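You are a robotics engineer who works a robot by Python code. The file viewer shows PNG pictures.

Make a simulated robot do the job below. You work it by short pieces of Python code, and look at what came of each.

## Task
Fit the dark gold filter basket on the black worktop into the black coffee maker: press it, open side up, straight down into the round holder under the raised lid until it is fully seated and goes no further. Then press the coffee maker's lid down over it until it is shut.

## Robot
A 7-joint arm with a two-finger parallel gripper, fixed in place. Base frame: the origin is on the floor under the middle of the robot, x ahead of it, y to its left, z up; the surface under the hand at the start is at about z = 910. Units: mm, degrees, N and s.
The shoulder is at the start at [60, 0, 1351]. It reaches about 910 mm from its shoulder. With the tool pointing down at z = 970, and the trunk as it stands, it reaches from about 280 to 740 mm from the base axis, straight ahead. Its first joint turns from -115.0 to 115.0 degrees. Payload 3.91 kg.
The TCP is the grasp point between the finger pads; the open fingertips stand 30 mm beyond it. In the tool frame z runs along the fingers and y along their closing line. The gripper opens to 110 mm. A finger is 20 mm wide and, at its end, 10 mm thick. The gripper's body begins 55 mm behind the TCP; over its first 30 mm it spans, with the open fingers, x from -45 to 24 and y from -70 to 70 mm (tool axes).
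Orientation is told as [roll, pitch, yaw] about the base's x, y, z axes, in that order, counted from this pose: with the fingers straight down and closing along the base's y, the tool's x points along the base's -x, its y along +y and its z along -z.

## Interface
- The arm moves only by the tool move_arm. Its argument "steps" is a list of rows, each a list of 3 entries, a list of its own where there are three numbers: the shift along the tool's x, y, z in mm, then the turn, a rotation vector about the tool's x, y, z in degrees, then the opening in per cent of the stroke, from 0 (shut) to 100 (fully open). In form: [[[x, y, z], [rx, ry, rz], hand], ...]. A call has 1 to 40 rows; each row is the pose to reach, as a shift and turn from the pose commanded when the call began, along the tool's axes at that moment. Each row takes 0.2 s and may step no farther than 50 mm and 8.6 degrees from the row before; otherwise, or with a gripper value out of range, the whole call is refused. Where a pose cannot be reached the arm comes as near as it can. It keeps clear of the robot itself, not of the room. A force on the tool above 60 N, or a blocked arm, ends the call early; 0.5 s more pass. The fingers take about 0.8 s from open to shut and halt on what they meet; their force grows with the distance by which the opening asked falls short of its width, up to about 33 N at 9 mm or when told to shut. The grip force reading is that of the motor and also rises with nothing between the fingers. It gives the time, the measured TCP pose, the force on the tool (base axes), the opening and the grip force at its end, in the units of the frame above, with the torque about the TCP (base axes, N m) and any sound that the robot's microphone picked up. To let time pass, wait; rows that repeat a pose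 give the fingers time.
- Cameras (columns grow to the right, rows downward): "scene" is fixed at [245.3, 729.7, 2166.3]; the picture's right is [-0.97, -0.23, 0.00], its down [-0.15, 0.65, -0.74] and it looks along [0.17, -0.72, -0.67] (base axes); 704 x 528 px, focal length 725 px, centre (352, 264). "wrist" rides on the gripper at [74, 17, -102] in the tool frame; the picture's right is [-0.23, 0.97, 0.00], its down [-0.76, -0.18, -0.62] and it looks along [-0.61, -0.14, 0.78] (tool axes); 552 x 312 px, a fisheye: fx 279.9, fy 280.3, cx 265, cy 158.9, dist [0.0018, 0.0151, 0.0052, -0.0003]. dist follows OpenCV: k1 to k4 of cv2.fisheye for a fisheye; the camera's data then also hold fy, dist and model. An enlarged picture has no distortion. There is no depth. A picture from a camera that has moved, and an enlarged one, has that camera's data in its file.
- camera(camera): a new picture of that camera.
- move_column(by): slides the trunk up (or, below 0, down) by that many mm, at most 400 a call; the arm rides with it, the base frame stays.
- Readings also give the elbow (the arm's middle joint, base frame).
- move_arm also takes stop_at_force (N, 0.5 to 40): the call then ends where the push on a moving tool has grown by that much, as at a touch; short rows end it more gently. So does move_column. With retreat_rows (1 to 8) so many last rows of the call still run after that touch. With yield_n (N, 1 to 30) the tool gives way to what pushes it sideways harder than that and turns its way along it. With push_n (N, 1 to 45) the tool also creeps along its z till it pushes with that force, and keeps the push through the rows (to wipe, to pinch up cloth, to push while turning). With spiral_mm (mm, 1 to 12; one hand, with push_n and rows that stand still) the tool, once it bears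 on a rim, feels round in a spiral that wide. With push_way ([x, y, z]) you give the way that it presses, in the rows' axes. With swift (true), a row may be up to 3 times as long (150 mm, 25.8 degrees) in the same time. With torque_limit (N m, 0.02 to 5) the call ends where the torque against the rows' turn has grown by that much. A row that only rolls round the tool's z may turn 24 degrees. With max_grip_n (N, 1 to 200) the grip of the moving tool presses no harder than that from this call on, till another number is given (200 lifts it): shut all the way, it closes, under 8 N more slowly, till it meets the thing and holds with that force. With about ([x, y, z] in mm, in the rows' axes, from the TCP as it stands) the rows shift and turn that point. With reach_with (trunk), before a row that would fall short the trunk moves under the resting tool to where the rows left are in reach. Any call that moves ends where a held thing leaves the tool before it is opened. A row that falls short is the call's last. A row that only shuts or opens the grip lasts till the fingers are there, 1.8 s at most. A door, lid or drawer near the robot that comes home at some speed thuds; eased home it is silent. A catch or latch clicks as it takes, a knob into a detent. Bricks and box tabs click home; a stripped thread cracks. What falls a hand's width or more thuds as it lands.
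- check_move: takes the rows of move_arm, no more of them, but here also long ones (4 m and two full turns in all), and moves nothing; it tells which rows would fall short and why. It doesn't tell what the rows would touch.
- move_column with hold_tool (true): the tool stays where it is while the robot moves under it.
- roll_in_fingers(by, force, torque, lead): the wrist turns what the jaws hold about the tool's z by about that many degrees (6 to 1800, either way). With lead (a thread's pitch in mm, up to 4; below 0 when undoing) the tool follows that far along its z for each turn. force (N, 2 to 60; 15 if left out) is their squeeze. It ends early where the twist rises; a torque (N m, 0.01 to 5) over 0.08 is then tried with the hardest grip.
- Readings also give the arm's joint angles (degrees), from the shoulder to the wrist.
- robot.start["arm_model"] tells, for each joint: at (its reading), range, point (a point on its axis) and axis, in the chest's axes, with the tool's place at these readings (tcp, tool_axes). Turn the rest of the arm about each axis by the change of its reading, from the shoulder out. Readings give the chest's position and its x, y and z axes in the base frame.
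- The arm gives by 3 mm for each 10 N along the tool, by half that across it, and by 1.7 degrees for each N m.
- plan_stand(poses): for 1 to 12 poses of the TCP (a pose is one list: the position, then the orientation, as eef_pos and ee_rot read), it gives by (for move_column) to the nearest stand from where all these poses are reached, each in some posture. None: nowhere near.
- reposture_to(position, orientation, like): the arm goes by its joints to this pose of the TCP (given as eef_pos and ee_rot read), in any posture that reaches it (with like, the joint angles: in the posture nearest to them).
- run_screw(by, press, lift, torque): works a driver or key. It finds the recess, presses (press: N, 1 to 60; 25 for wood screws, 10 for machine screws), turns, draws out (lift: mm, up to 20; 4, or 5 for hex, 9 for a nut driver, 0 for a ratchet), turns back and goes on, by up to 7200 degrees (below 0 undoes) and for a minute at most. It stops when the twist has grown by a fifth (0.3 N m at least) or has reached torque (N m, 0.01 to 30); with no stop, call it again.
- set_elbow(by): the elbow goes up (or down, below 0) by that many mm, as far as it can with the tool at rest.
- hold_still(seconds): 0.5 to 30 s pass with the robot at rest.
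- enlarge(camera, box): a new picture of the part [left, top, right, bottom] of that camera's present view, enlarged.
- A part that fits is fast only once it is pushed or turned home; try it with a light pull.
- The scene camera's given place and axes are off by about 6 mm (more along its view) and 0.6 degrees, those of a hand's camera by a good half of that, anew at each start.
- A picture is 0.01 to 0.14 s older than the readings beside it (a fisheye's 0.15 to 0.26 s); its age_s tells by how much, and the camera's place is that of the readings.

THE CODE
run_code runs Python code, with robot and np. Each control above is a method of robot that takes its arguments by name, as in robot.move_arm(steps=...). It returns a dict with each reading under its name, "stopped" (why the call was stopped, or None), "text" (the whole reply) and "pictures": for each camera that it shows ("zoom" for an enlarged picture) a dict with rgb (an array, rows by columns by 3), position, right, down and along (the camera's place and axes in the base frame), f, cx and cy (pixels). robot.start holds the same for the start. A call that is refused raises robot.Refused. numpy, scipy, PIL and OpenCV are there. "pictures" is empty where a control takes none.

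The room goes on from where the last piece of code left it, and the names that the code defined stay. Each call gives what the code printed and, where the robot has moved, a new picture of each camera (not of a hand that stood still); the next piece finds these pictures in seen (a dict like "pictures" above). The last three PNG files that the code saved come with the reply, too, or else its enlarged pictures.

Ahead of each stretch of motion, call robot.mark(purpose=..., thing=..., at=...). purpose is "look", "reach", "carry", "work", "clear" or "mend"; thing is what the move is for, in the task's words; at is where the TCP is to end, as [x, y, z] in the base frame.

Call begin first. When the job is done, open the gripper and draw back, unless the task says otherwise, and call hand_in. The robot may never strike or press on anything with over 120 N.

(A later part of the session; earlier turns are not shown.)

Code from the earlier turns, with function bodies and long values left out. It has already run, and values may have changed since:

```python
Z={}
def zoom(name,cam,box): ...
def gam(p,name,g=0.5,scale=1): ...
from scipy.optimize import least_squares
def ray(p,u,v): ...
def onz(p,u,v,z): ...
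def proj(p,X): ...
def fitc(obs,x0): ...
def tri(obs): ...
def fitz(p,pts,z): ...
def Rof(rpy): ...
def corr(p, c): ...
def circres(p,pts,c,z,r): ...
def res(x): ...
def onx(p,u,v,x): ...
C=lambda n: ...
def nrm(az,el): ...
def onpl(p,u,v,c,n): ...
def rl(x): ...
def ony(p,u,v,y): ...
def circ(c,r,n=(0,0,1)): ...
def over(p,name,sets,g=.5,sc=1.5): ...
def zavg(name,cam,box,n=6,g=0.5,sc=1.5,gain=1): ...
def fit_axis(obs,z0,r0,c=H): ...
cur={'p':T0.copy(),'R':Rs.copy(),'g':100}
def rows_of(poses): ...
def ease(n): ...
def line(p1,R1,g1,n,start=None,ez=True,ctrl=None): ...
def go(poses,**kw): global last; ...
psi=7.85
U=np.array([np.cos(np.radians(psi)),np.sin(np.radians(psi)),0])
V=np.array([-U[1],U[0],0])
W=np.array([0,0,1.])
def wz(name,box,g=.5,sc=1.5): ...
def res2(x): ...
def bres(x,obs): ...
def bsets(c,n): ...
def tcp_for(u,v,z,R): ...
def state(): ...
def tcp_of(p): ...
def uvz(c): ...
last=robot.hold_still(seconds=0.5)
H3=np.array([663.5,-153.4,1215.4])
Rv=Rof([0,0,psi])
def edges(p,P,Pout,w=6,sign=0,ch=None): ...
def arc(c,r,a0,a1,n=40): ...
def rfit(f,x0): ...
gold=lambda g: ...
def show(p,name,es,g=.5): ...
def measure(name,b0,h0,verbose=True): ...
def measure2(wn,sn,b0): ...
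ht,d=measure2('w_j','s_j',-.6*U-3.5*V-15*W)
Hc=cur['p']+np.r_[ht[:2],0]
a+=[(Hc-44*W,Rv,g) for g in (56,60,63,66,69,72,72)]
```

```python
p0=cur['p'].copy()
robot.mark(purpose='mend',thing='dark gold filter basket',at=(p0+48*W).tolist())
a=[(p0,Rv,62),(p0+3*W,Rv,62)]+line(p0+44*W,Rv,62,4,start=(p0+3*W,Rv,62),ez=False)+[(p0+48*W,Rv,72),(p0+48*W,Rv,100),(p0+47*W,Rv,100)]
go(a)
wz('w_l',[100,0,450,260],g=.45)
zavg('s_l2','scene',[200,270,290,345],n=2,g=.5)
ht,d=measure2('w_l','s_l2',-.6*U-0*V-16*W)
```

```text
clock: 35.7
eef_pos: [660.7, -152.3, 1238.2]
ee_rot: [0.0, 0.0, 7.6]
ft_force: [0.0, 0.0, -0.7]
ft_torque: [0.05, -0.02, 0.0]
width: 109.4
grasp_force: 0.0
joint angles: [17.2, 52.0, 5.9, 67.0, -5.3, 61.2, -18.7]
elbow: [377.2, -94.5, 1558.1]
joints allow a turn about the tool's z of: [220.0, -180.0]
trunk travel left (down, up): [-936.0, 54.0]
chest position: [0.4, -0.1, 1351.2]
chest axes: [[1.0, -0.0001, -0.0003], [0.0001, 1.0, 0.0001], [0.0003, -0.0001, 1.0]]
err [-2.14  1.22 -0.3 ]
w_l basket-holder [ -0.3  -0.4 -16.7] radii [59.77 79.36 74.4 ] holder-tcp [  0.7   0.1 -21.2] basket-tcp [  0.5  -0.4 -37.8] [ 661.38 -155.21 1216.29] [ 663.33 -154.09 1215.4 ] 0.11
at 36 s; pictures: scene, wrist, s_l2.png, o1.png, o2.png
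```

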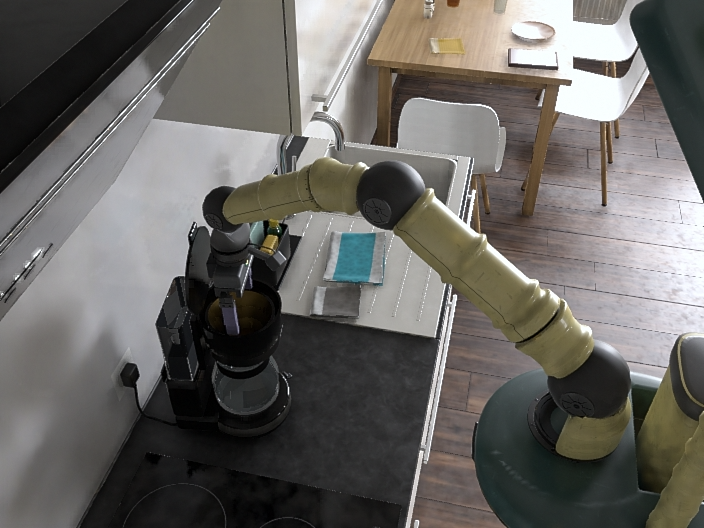

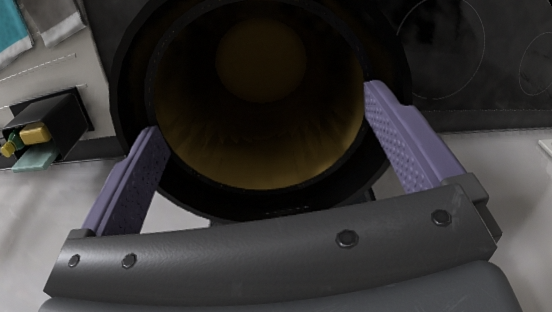

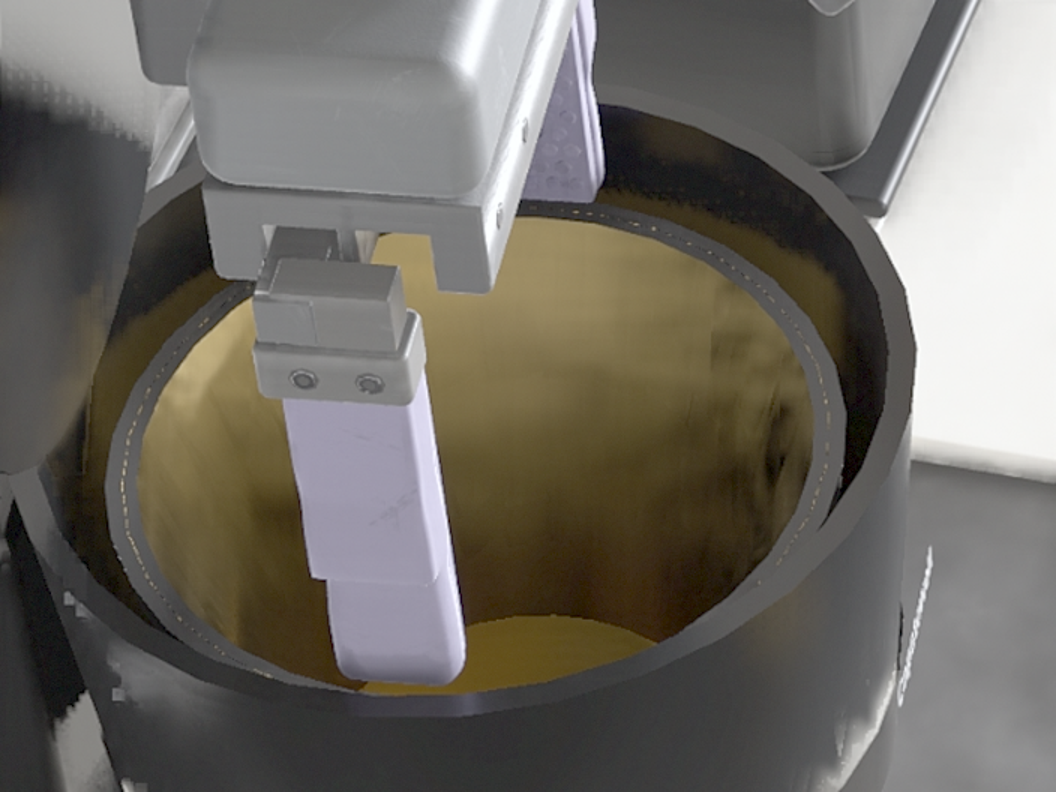

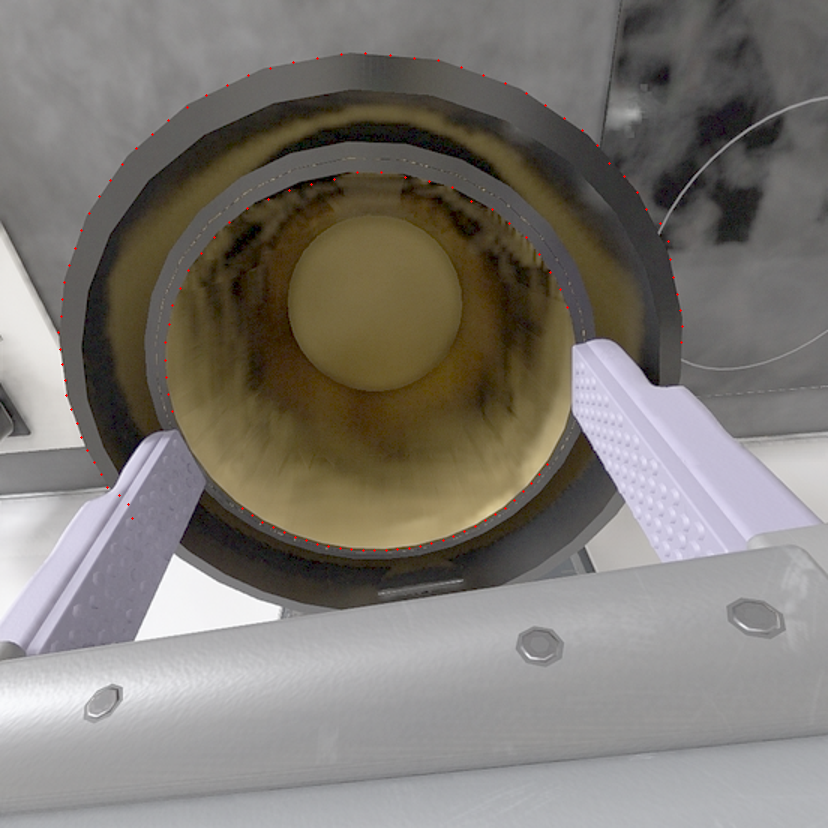

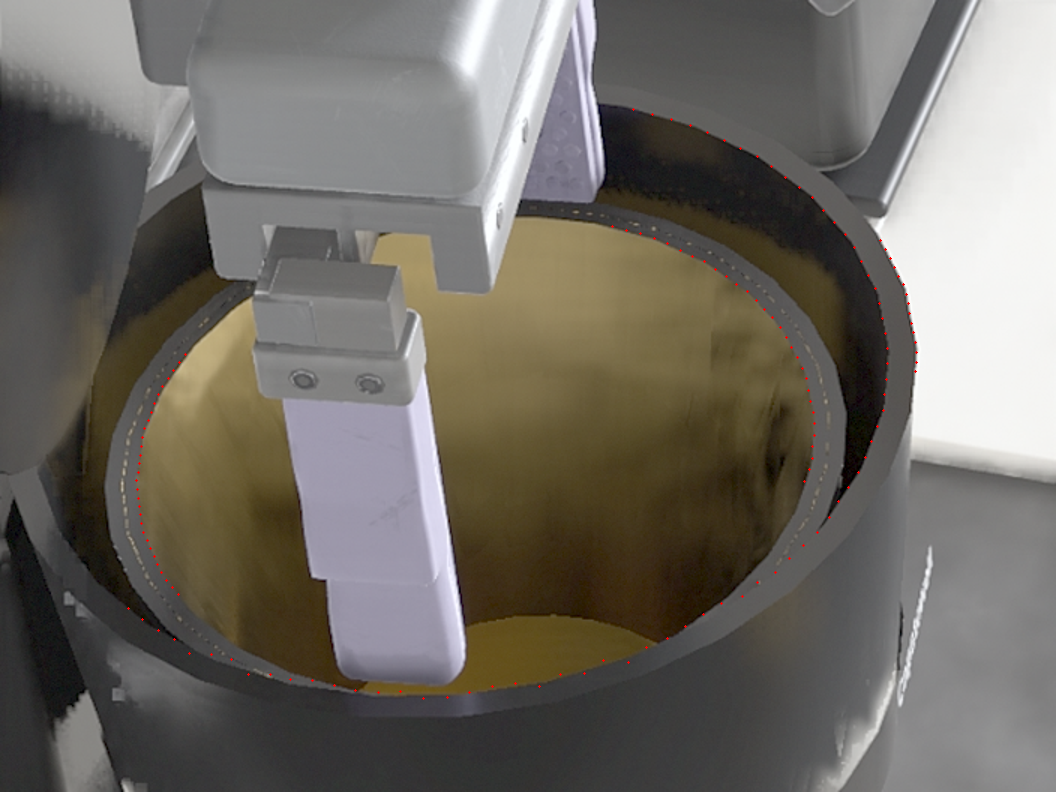

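```python
p0=cur['p']+.4*U-.3*V
robot.mark(purpose='work',thing='dark gold filter basket',at=(p0-10*W).tolist())
go([(p0-z*W,Rv,100) for z in (3,6,9,12,15,18,21,24,27,28.5,28.5,28.5)])
wz('w_m2',[100,0,450,260],g=.45)
zavg('s_m2','scene',[200,270,290,345],n=2,g=.5)
ht,d=measure2('w_m2','s_m2',-.3*U-.3*V-16.5*W)
p=C('s_l')
for a,b in (((431,140),(465,46)),((410,146),(447,46))):
    f=lambda x:np.r_[proj(p,np.r_[H3[:2],x[2]]+x[0]*U+x[1]*V)[0]*1.5-a,proj(p,np.r_[H3[:2],x[2]]+x[0]*U-x[1]*V)[0]*1.5-b]
    q=least_squares(f,[65,20,1390]);print('tab',q.x,q.fun)
for uv in ((437,205),(419,207)): print(uvz(onpl(p,uv[0]/1.5,uv[1]/1.5,H3+q.x[1]*V,V)))
for uv in ((413,590),(393,590)): print(uvz(onpl(p,uv[0]/1.5,uv[1]/1.5,H3+79*V,V)))
```

```text
clock: 38.1
eef_pos: [661.6, -152.8, 1227.1]
ee_rot: [0.3, -0.6, 7.5]
ft_force: [-0.1, 0.4, 32.1]
mean force: [0.16, -0.06, 31.75]
ft_torque: [0.32, 0.24, 0.01]
width: 109.2
grasp_force: 0.1
joint angles: [17.4, 53.4, 6.0, 66.7, -5.1, 59.9, -18.9]
elbow: [380.2, -97.2, 1549.3]
joints allow a turn about the tool's z of: [220.0, -180.0]
trunk travel left (down, up): [-936.0, 54.0]
chest position: [-3.4, 1.3, 1351.2]
chest axes: [[1.0, -0.0001, 0.0025], [0.0001, 1.0, -0.0007], [-0.0025, 0.0007, 1.0]]
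err [-1.68  0.97 17.1 ]
w_m2 basket-holder [ -0.6  -0.1 -16.5] radii [59.76 79.53 74.57] holder-tcp [  1.2  -0.2 -10.9] basket-tcp [  0.6  -0.3 -27.4] [ 662.77 -153.98 1216.45] [ 663.44 -153.92 1215.4 ] 0.11
tab [  59.31   18.31 1397.2 ] [-1.67 -0.67  1.71  0.69]
tab [  64.41   19.51 1395.89] [-1.61 -0.65  1.64  0.67]
[  60.1   19.5 1377.3]
[  64.8   19.5 1376.3]
[  61.9   79.  1302.2]
[  67.    79.  1301.8]
at 38 s; pictures: scene, wrist, s_m2.png, o1.png, o2.png
```

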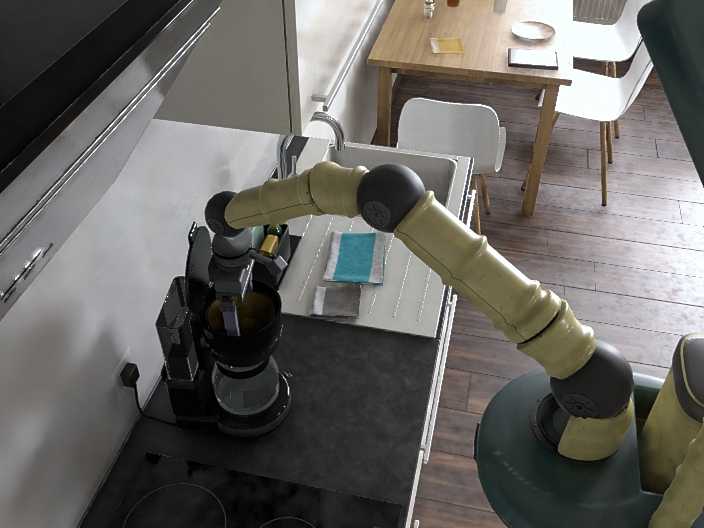

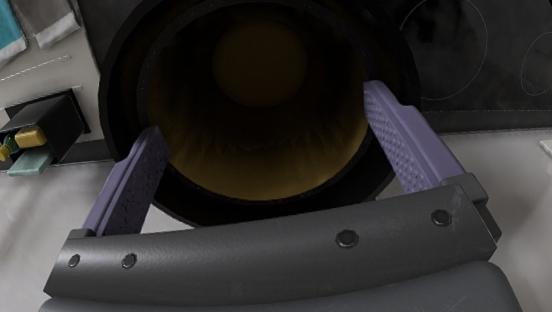

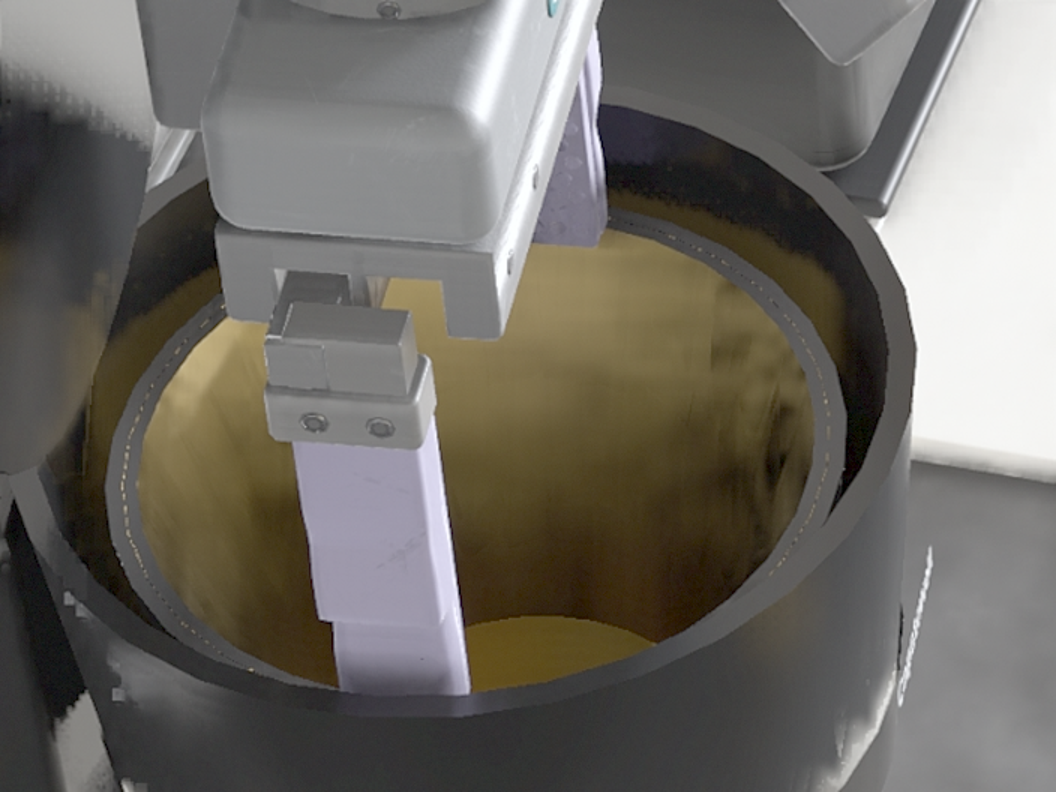

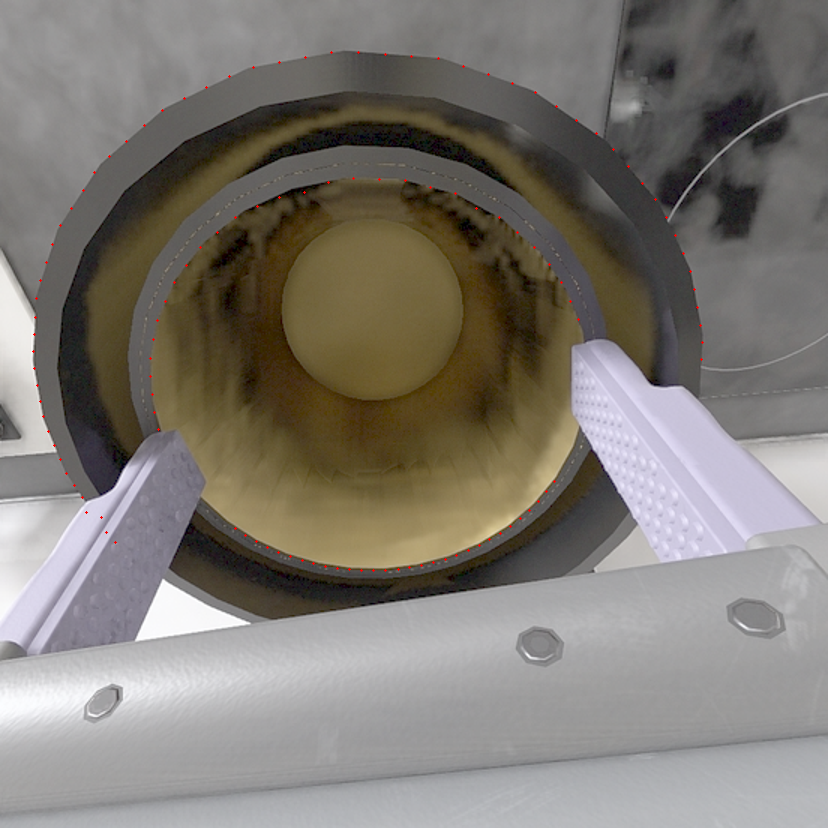

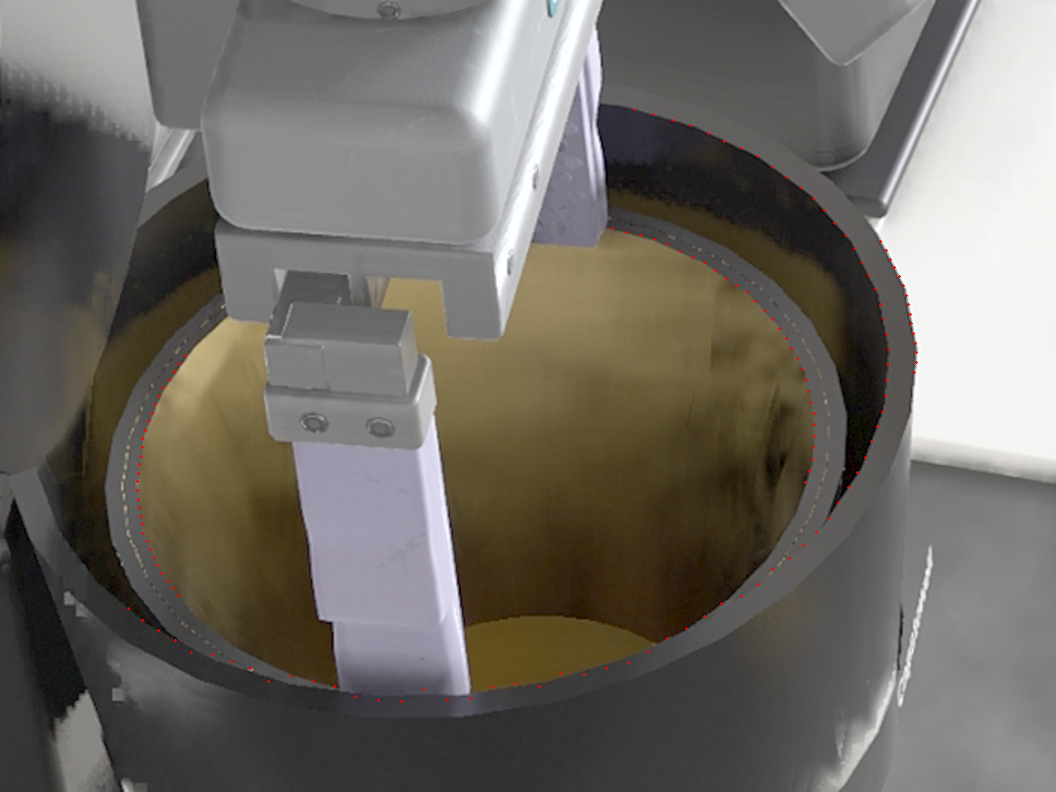

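```python
H3=np.array([662.9,-153.7,1215.8])
def P_(u,z): return np.r_[H3[:2],z]+u*U
hu,hz=74.,1227.
def lidpose(th,h=0,s=147.5,pitch=None):
    # th: lid angle from vertical (1.6 open, 90 shut); h: gap over the lid's top
    pit=38*max(0,1-max(th-1.6,0)/84) if pitch is None else pitch
    t=np.radians(th);a=np.array([-np.sin(t),np.cos(t)]);n=np.array([np.cos(t),np.sin(t)])
    K=np.array([hu,hz])+s*a+n*(-4.9+h+(169.5-s)*np.tan(np.radians(max(pit-th,0))))
    R=Rof([0,-pit,psi]);return P_(*K)-R@np.array([10,0,30]),R
Pl,Rl=lidpose(1.6,h=8);print(uvz(Pl))
p0=cur['p'].copy()
way=[(0,1222,0,100),(0,1238,0,100),(0,1262,0,100),(-3,1295,3,80),(-5,1332,9,60),(-5,1370,16,40),(-1,1405,23,20),(10,1432,30,0),(28,1446,35,0),(47,1443,38,0),(62,1427,38,0)]
path=[(P_(u,z) if i>2 else np.r_[p0[:2],z],Rof([0,-pt,psi]),g) for i,(u,z,pt,g) in enumerate(way)]+[(Pl-5*Rl[:,2],Rl,0),(Pl,Rl,0)]
hand=np.array([(x,0,z) for x in(-10,10) for z in range(-55,31,5)]+[(x,0,z) for x in(-48,24) for z in range(-240,-54,5)]+[(95,0,-102)],float)
lid=np.array([P_(63-(z-1220)*.028+dd,z) for z in range(1220,1398,2) for dd in (0,6)])
full=[]
for a,b in zip(path,path[1:]): full+=line(b[0],b[1],b[2],4,start=a,ez=False)
print([round(np.linalg.norm((p+hand@R.T)[:,None]-lid[None],axis=2).min()) for p,R,_ in full])
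arcp=[(*lidpose(th),0) for th in np.linspace(4,88,15)]
print(robot.check_move(steps=rows_of(path+arcp))['text'])
```

```text
[  78.6   -0.  1404.8]
[10, 10, 10, 10, 10, 10, 10, 10, 12, 14, 16, 17, 19, 21, 23, 24, 28, 34, 42, 47, 45, 43, 41, 39, 35, 31, 29, 29, 27, 27, 29, 29, 25, 21, 19, 17, 13, 9, 7, 7, 7, 7, 7, 7, 7, 7, 7, 7]
every row is in reach
at 38 s; pictures: scene, wrist
```

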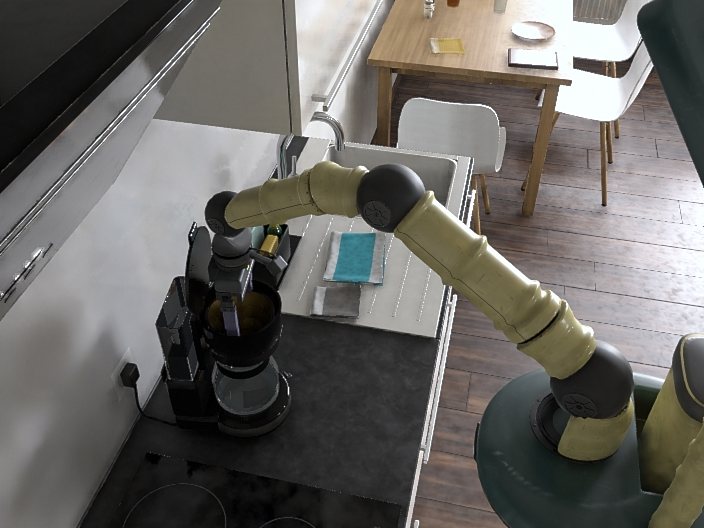

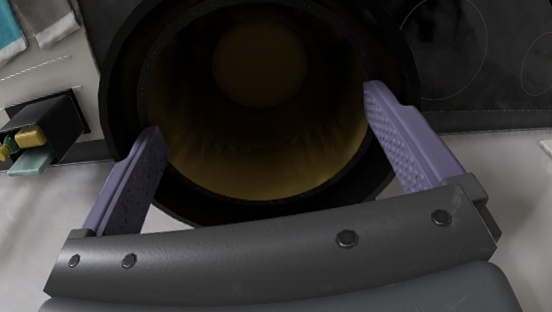

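```python
robot.mark(purpose='reach',thing="coffee maker's lid",at=Pl.tolist())
go(path)
p=zoom('s_n','scene',[155,185,305,365]);over(C('s_n'),'s_n',[(circ([663.4,-154,1215.4-16.5],59.7),'red')])
wz('w_n',[130,0,400,240],g=.5);
```

```text
clock: 41.2
eef_pos: [741.3, -143.0, 1404.0]
ee_rot: [0.4, -38.0, 7.4]
ft_force: [-0.4, -0.1, 0.1]
ft_torque: [-0.02, -0.02, 0.02]
width: 0.1
grasp_force: 25.9
joint angles: [24.5, 39.3, 15.5, 70.4, 7.4, 36.1, -27.6]
elbow: [315.0, -106.3, 1628.7]
joints allow a turn about the tool's z of: [230.0, -180.0]
trunk travel left (down, up): [-936.0, 54.0]
chest position: [-0.3, -0.3, 1350.7]
chest axes: [[1.0, -0.0001, -0.0001], [0.0001, 1.0, 0.0001], [0.0001, -0.0001, 1.0]]
err [ 0.53 -0.04 -0.78]
s_n (528, 704, 3) {'position': array([ 245.3,  729.7, 2166.3]), 'right': array([-0.97, -0.23,  0.  ]), 'down': array([-0.15,  0.65, -0.74]), 'along': array([ 0.17, -0.72, -0.67]), 'f': 2127.6, 'cx': 709.9, 'cy': 231.7, 'age_s': 0.09}
at 41 s; pictures: scene, wrist, s_n.png, w_n.png
```

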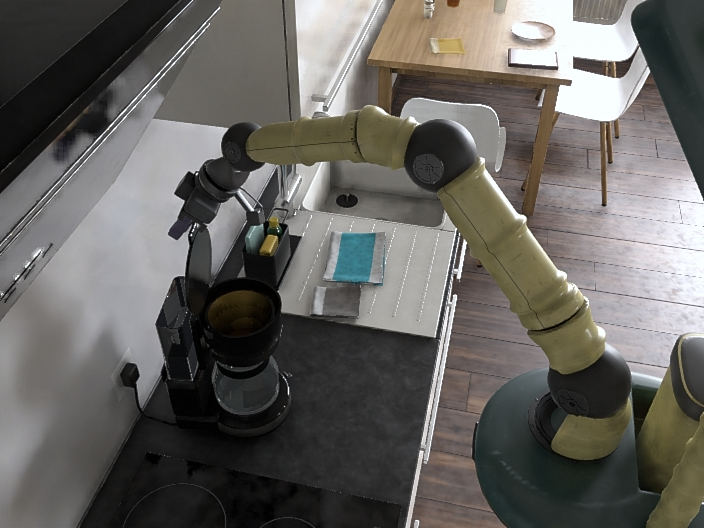

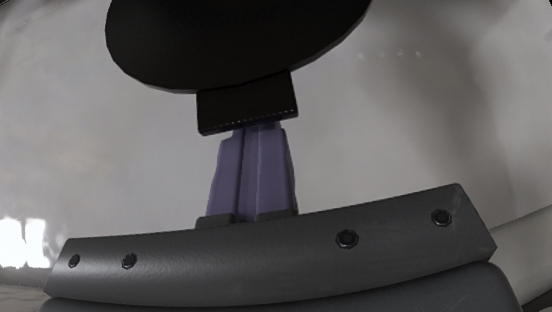

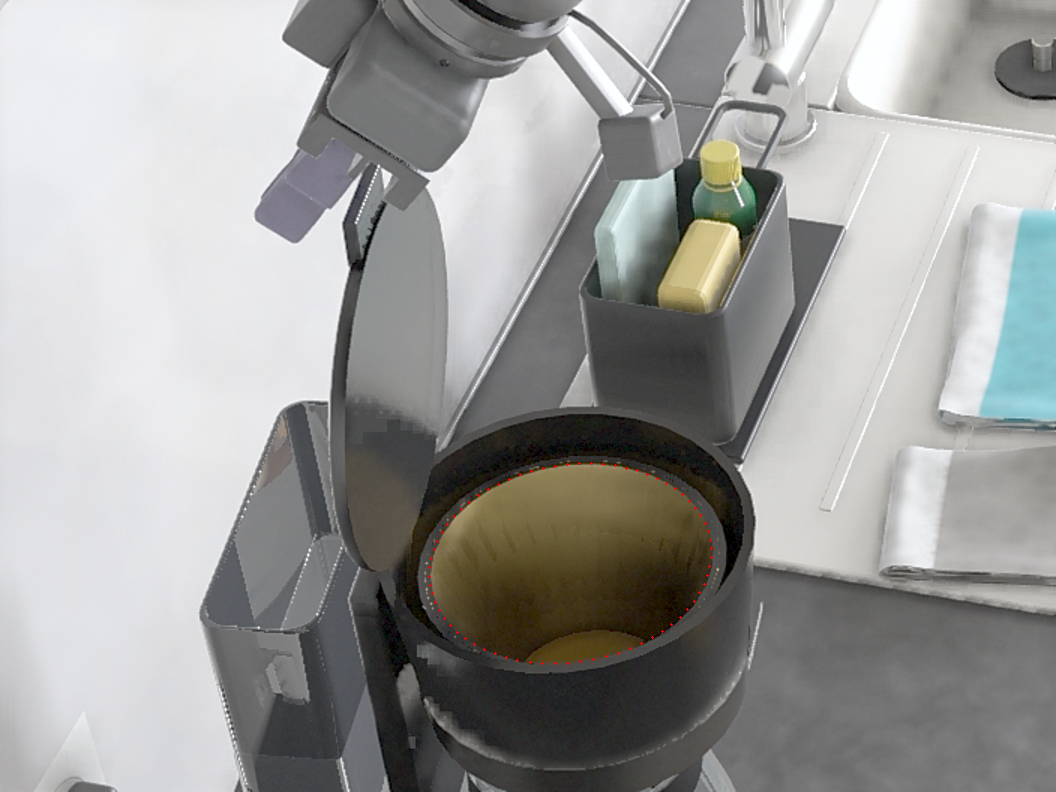

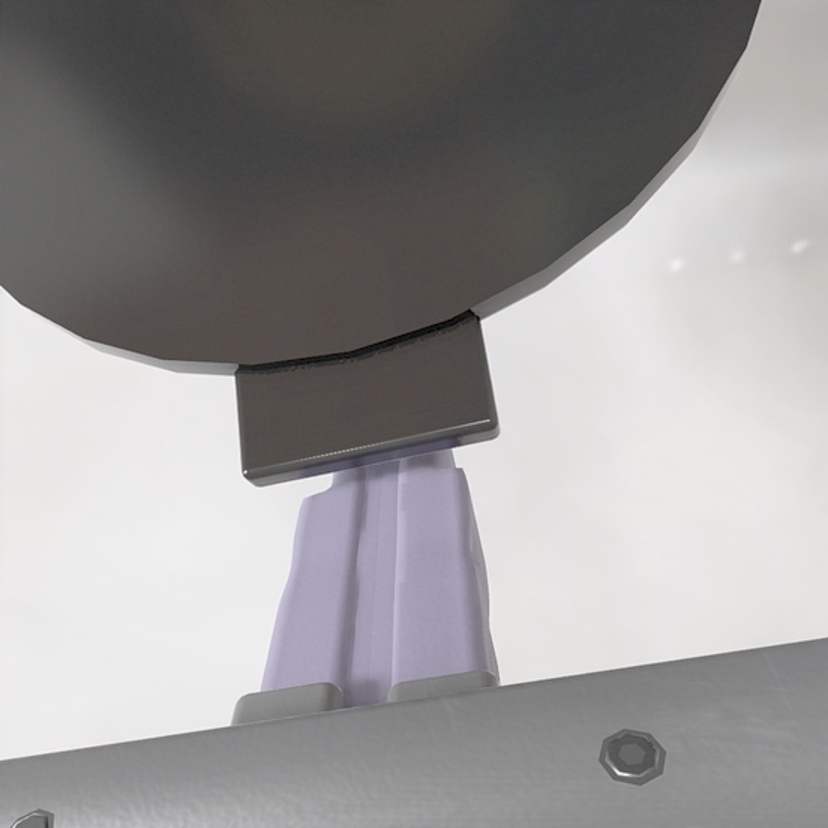

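```python
robot.mark(purpose='work',thing="coffee maker's lid",at=lidpose(90)[0].tolist())
go([(*lidpose(1.6,h=2),0)]+[(*lidpose(th),0) for th in np.linspace(3,20,9)],stop_at_force=12)
p=zoom('s_o','scene',[155,185,325,365]);gam(p,'s_o',.5,1.5)
```

```text
clock: 44.1
eef_pos: [678.1, -151.0, 1396.1]
ee_rot: [-0.2, -29.8, 8.0]
ft_force: [-0.3, -0.3, -0.6]
ft_torque: [0.0, 0.02, -0.02]
width: 0.1
grasp_force: 25.8
joint angles: [26.5, 33.1, 14.2, 80.1, 6.1, 40.4, -28.0]
elbow: [281.7, -100.6, 1654.7]
joints allow a turn about the tool's z of: [230.0, -190.0]
trunk travel left (down, up): [-936.0, 54.0]
chest position: [-0.2, -0.2, 1350.7]
chest axes: [[1.0, -0.0001, -0.0002], [0.0001, 1.0, 0.0], [0.0002, 0.0, 1.0]]
err [-0.96  0.47 -0.13]
s_o (528, 704, 3) {'position': array([ 245.3,  729.7, 2166.3]), 'right': array([-0.97, -0.23,  0.  ]), 'down': array([-0.15,  0.65, -0.74]), 'along': array([ 0.17, -0.72, -0.67]), 'f': 2127.6, 'cx': 680.5, 'cy': 231.7, 'age_s': 0.086}
at 44 s; pictures: scene, wrist, s_o.png
```

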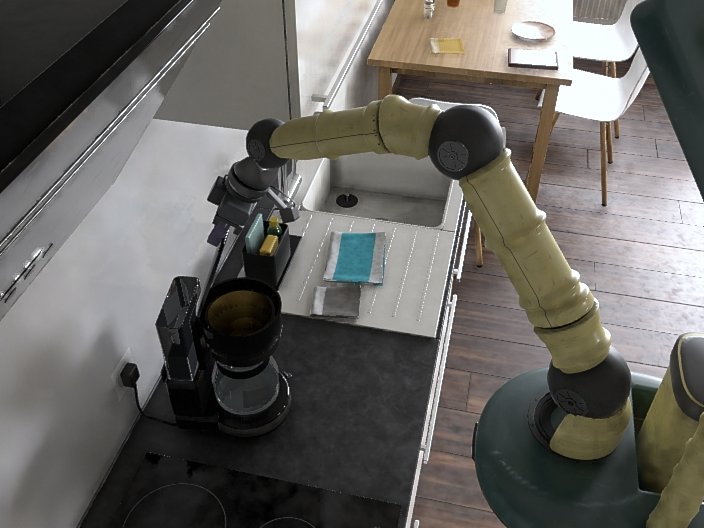

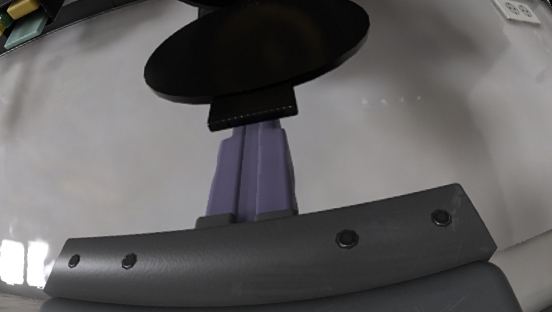

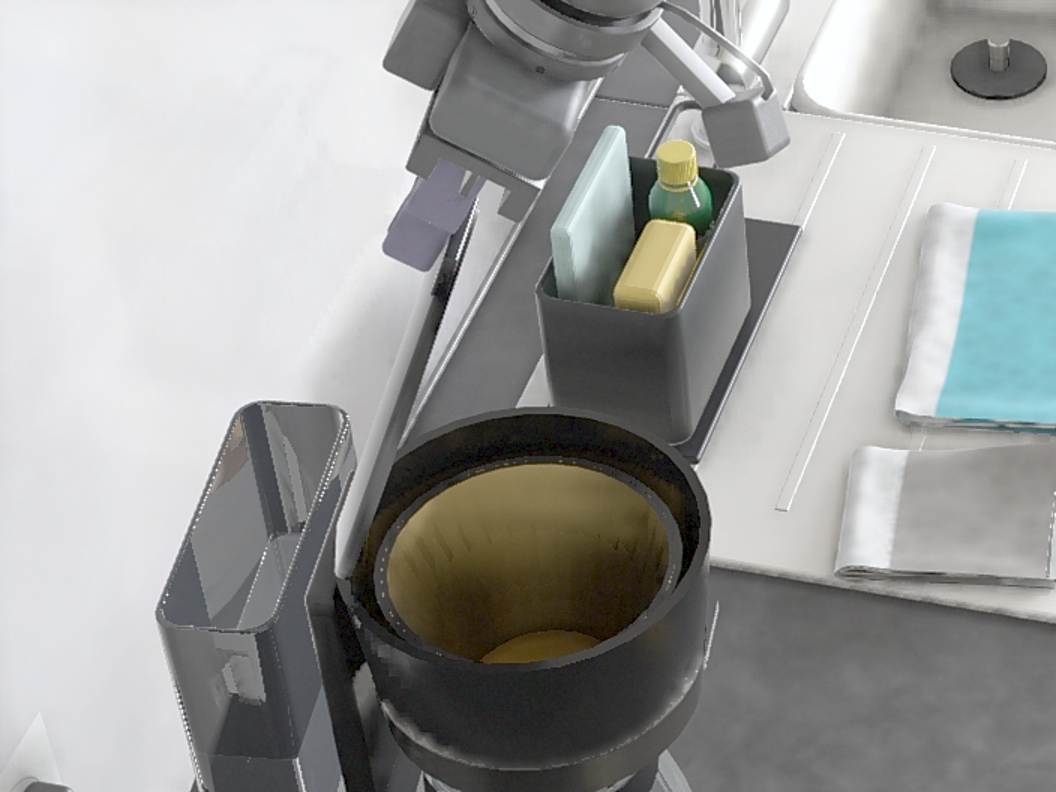

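```python
go([(*lidpose(20+63*s),0) for s in ease(15)])
if not last['stopped'] and np.linalg.norm(last['ft_force'])<10:
    Pe,Re=lidpose(90)
    go([(*lidpose(th),0) for th in (84.2,85.4,86.6,87.8,89,90)]+[(Pe-z*W,Re,0) for z in (2.5,5,7.5,10,12)],stop_at_force=18)
p=zoom('s_q','scene',[165,225,325,385]);gam(p,'s_q',.5,1.5)
wz('w_s',[100,0,450,260],g=.45);
```

```text
clock: 47.5
eef_pos: [599.9, -162.2, 1268.8]
ee_rot: [-0.1, -1.1, 7.9]
ft_force: [0.4, -0.1, 0.8]
ft_torque: [-0.01, -0.03, -0.01]
width: 0.1
grasp_force: 25.5
joint angles: [20.4, 40.8, 5.6, 84.1, -4.0, 54.2, -21.7]
elbow: [325.7, -96.3, 1619.8]
joints allow a turn about the tool's z of: [240.0, -190.0]
trunk travel left (down, up): [-936.0, 54.0]
chest position: [-0.0, -0.1, 1350.7]
chest axes: [[1.0, -0.0001, -0.0004], [0.0001, 1.0, -0.0001], [0.0004, 0.0001, 1.0]]
err [ 0.02  0.19 -1.51]
clock: 49.8
eef_pos: [600.5, -161.8, 1258.5]
ee_rot: [0.1, -0.4, 7.9]
ft_force: [1.6, -0.7, 2.5]
ft_torque: [0.0, -0.09, -0.01]
width: 0.1
grasp_force: 26.1
joint angles: [20.0, 42.1, 5.4, 83.6, -4.3, 54.2, -21.4]
elbow: [331.6, -95.1, 1615.0]
joints allow a turn about the tool's z of: [240.0, -190.0]
trunk travel left (down, up): [-937.0, 53.0]
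chest position: [-0.3, -0.2, 1350.5]
chest axes: [[1.0, 0.0, -0.0001], [0.0, 1.0, 0.0], [0.0001, 0.0, 1.0]]
heard: thud
stopped in row 9: the force on the tool changed by as much as was asked; the commanded pose now lies on the row's line, as far along as the tool got
err [ 0.5   0.57 18.4 ]
s_q (528, 704, 3) {'position': array([ 245.3,  729.7, 2166.3]), 'right': array([-0.97, -0.23,  0.  ]), 'down': array([-0.15,  0.65, -0.74]), 'along': array([ 0.17, -0.72, -0.67]), 'f': 2393.6, 'cx': 705.1, 'cy': 128.7, 'age_s': 0.079}
at 50 s; pictures: scene, wrist, s_q.png, w_s.png
```

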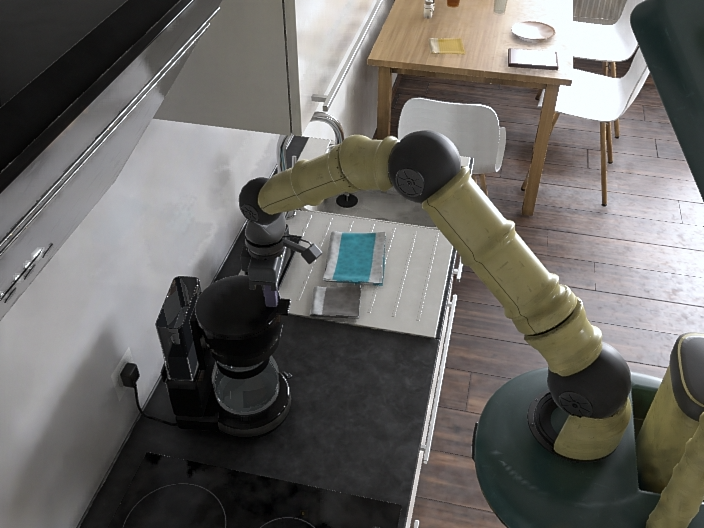

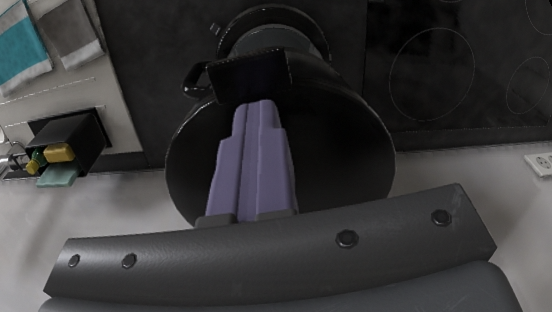

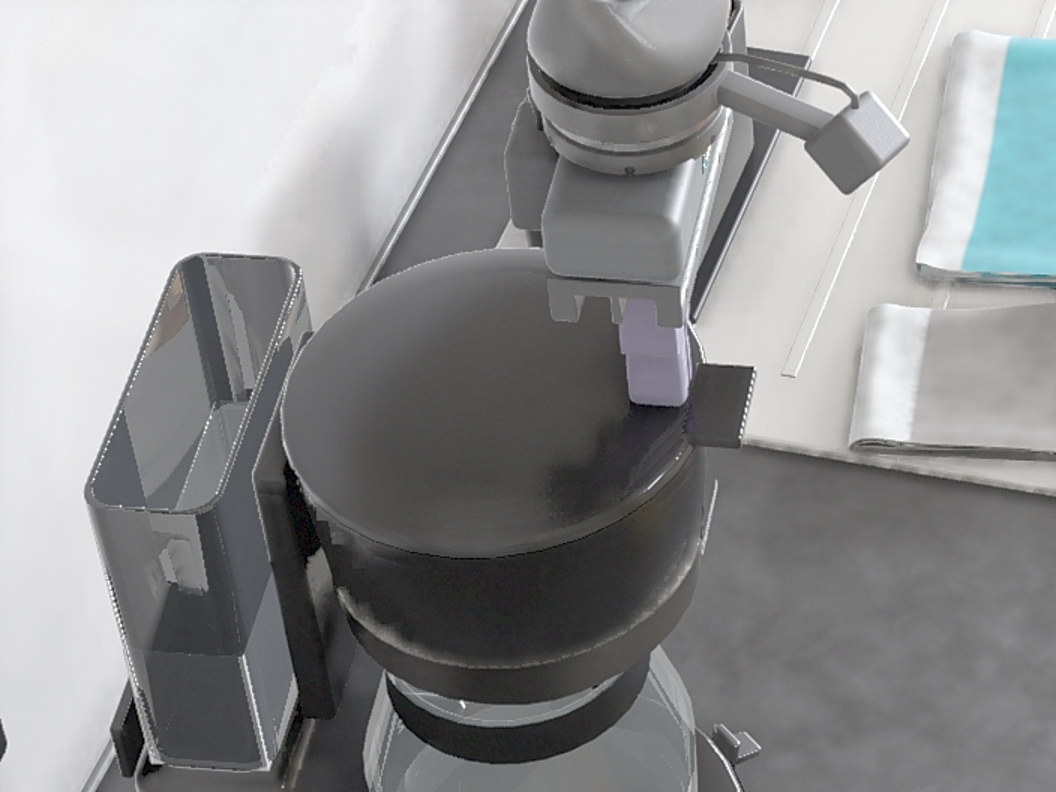

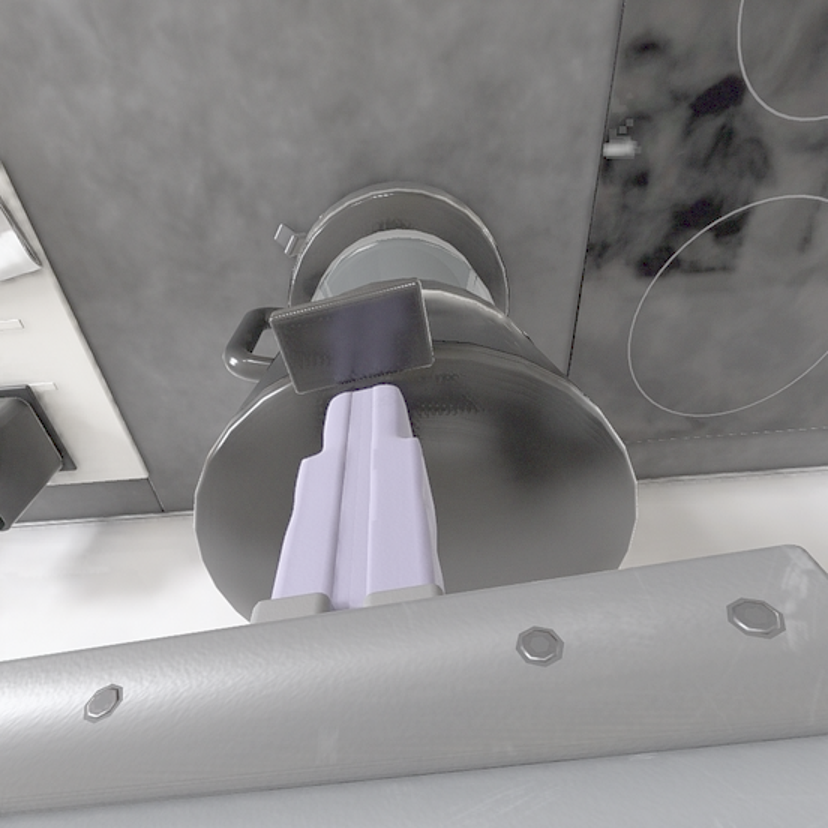

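```python
p=C('s_q')
for a,b in (((740,446),(755,367)),):
    f=lambda x:np.r_[proj(p,np.r_[663.4,-154,x[2]]+x[0]*U+x[1]*V)[0]*1.5-a,proj(p,np.r_[663.4,-154,x[2]]+x[0]*U-x[1]*V)[0]*1.5-b]
    q=least_squares(f,[-95,20,1222]);print('tab',q.x,q.fun)
print(uvz(tri([(C('s_q'),(740/1.5,446/1.5)),(C('w_s'),(418/1.5,280/1.5))])[0]),uvz(tri([(C('s_q'),(755/1.5,367/1.5)),(C('w_s'),(271/1.5,316/1.5))])[0]))
zavg('s_r','scene',[190,270,295,355],n=3,g=.45)
over(C('s_r'),'o1',[(circ([663.4,-154,1215.4],79.6),'red')],g=.45)
```

```text
tab [ -95.41   20.79 1221.8 ] [-1.04 -0.23  1.06  0.23]
[ -95.2   19.2 1220.5] [ -95.4  -19.5 1223.4]
at 50 s; pictures: s_r.png, o1.png
```

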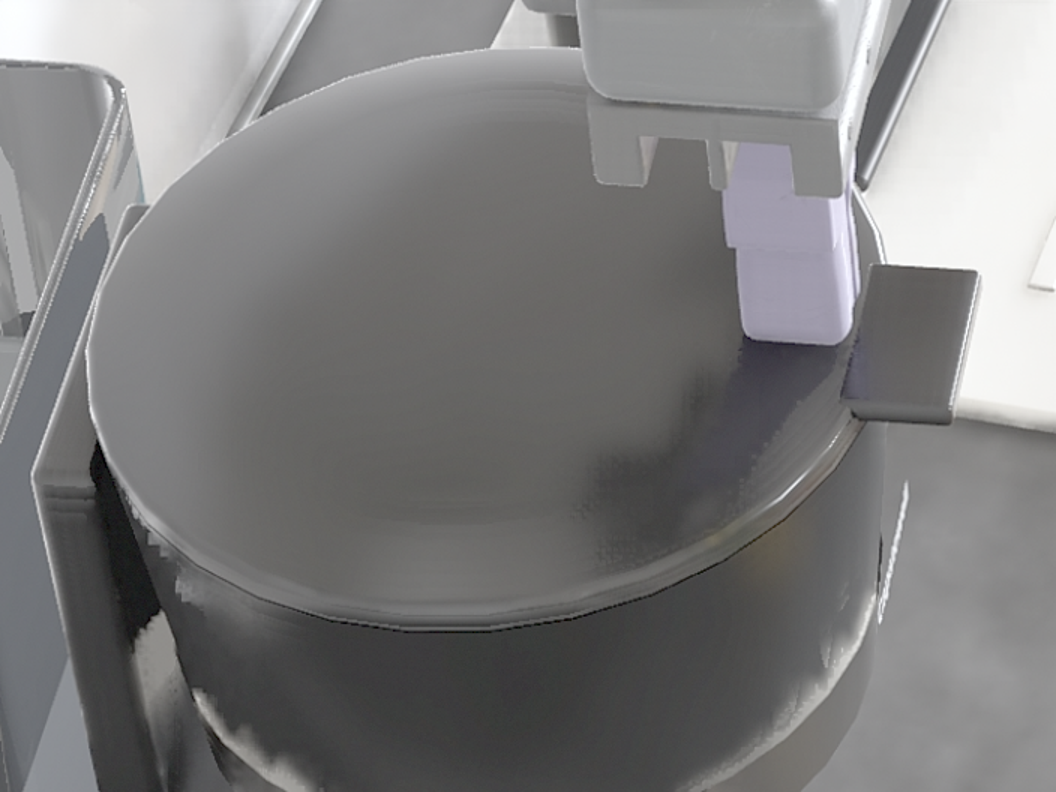

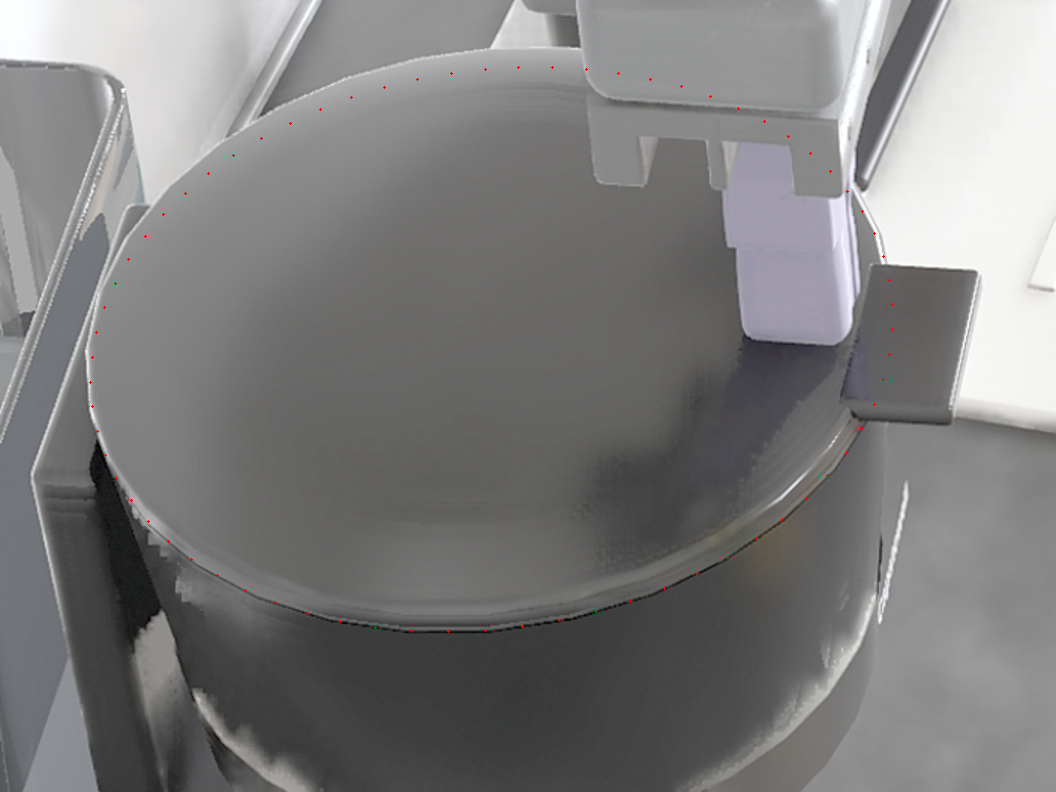

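```python
Pend=cur['p']+150*W-130*U
robot.mark(purpose='clear',thing="coffee maker's lid",at=Pend.tolist())
a=[(cur['p']+6*W,cur['R'],0),(cur['p']+20*W,cur['R'],0)]
go(a+line(Pend,Rv,100,8,start=a[-1],ctrl=[cur['p']+110*W]))
zavg('s_r2','scene',[190,270,295,355],n=2,g=.45);over(C('s_r2'),'s_r2',[(circ([663.4,-154,1215.4],79.6),'red')],g=.45)
p=zoom('s_end','scene',[130,210,330,450])
```

```text
clock: 52.3
eef_pos: [471.9, -178.8, 1408.6]
ee_rot: [-0.3, 0.5, 7.5]
ft_force: [0.7, 0.3, -0.1]
ft_torque: [0.01, 0.03, 0.0]
width: 110.0
grasp_force: 0.0
joint angles: [27.0, 17.4, 4.8, 97.6, -2.1, 65.3, -29.0]
elbow: [196.3, -64.8, 1712.0]
joints allow a turn about the tool's z of: [260.0, -200.0]
trunk travel left (down, up): [-937.0, 53.0]
chest position: [0.1, -0.3, 1350.7]
chest axes: [[1.0, -0.0001, -0.0005], [0.0001, 1.0, 0.0], [0.0005, 0.0, 1.0]]
err [0.18 0.76 0.1 ]
s_end (528, 704, 3) {'position': array([ 245.3,  729.7, 2166.3]), 'right': array([-0.97, -0.23,  0.  ]), 'down': array([-0.15,  0.65, -0.74]), 'along': array([ 0.17, -0.72, -0.67]), 'f': 1595.7, 'cx': 620.4, 'cy': 118.8, 'age_s': 0.07}
at 52 s; pictures: scene, wrist, s_r2.png, s_end.png
```

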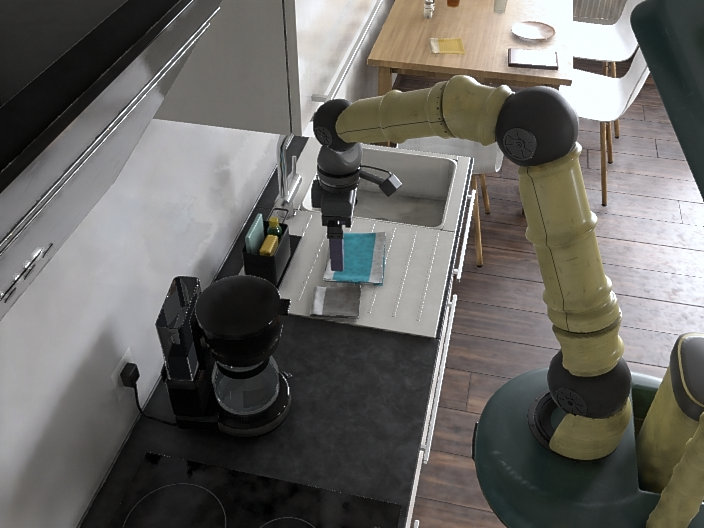

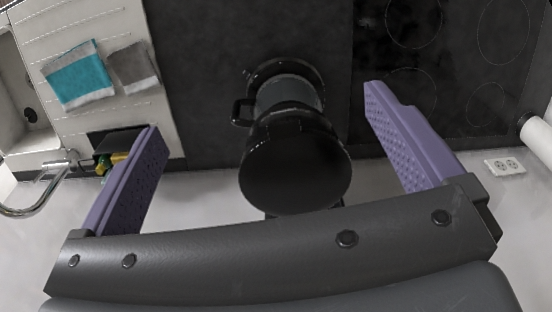

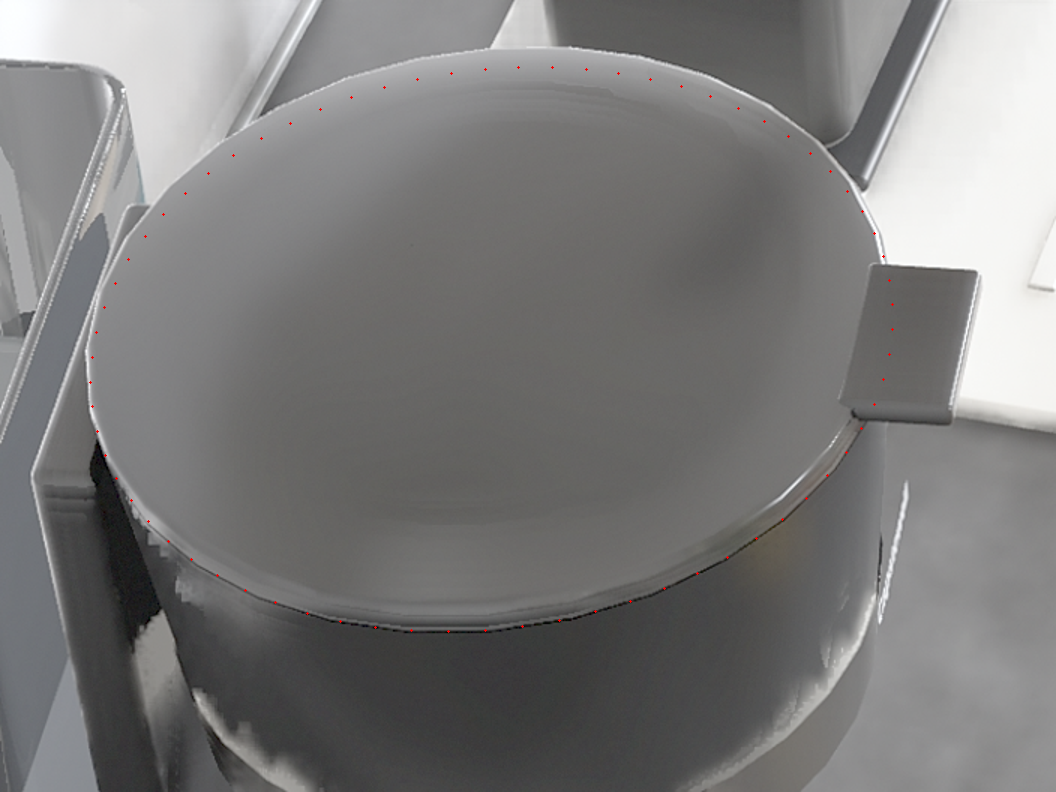

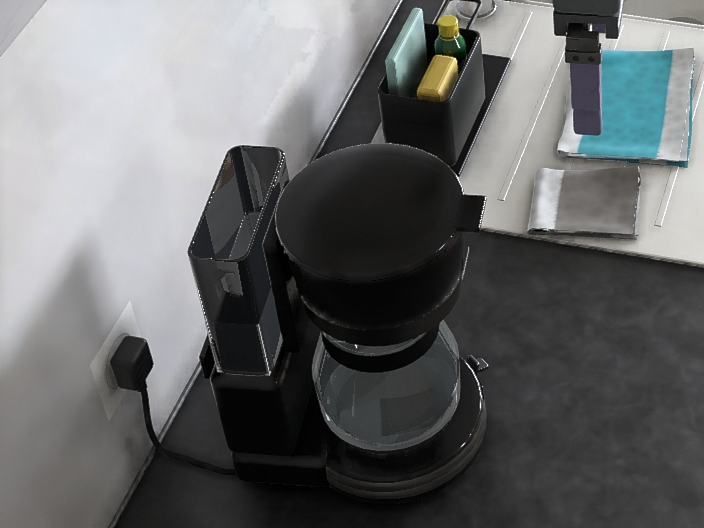

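Request:
hand_in()

```text
Handed in.
```

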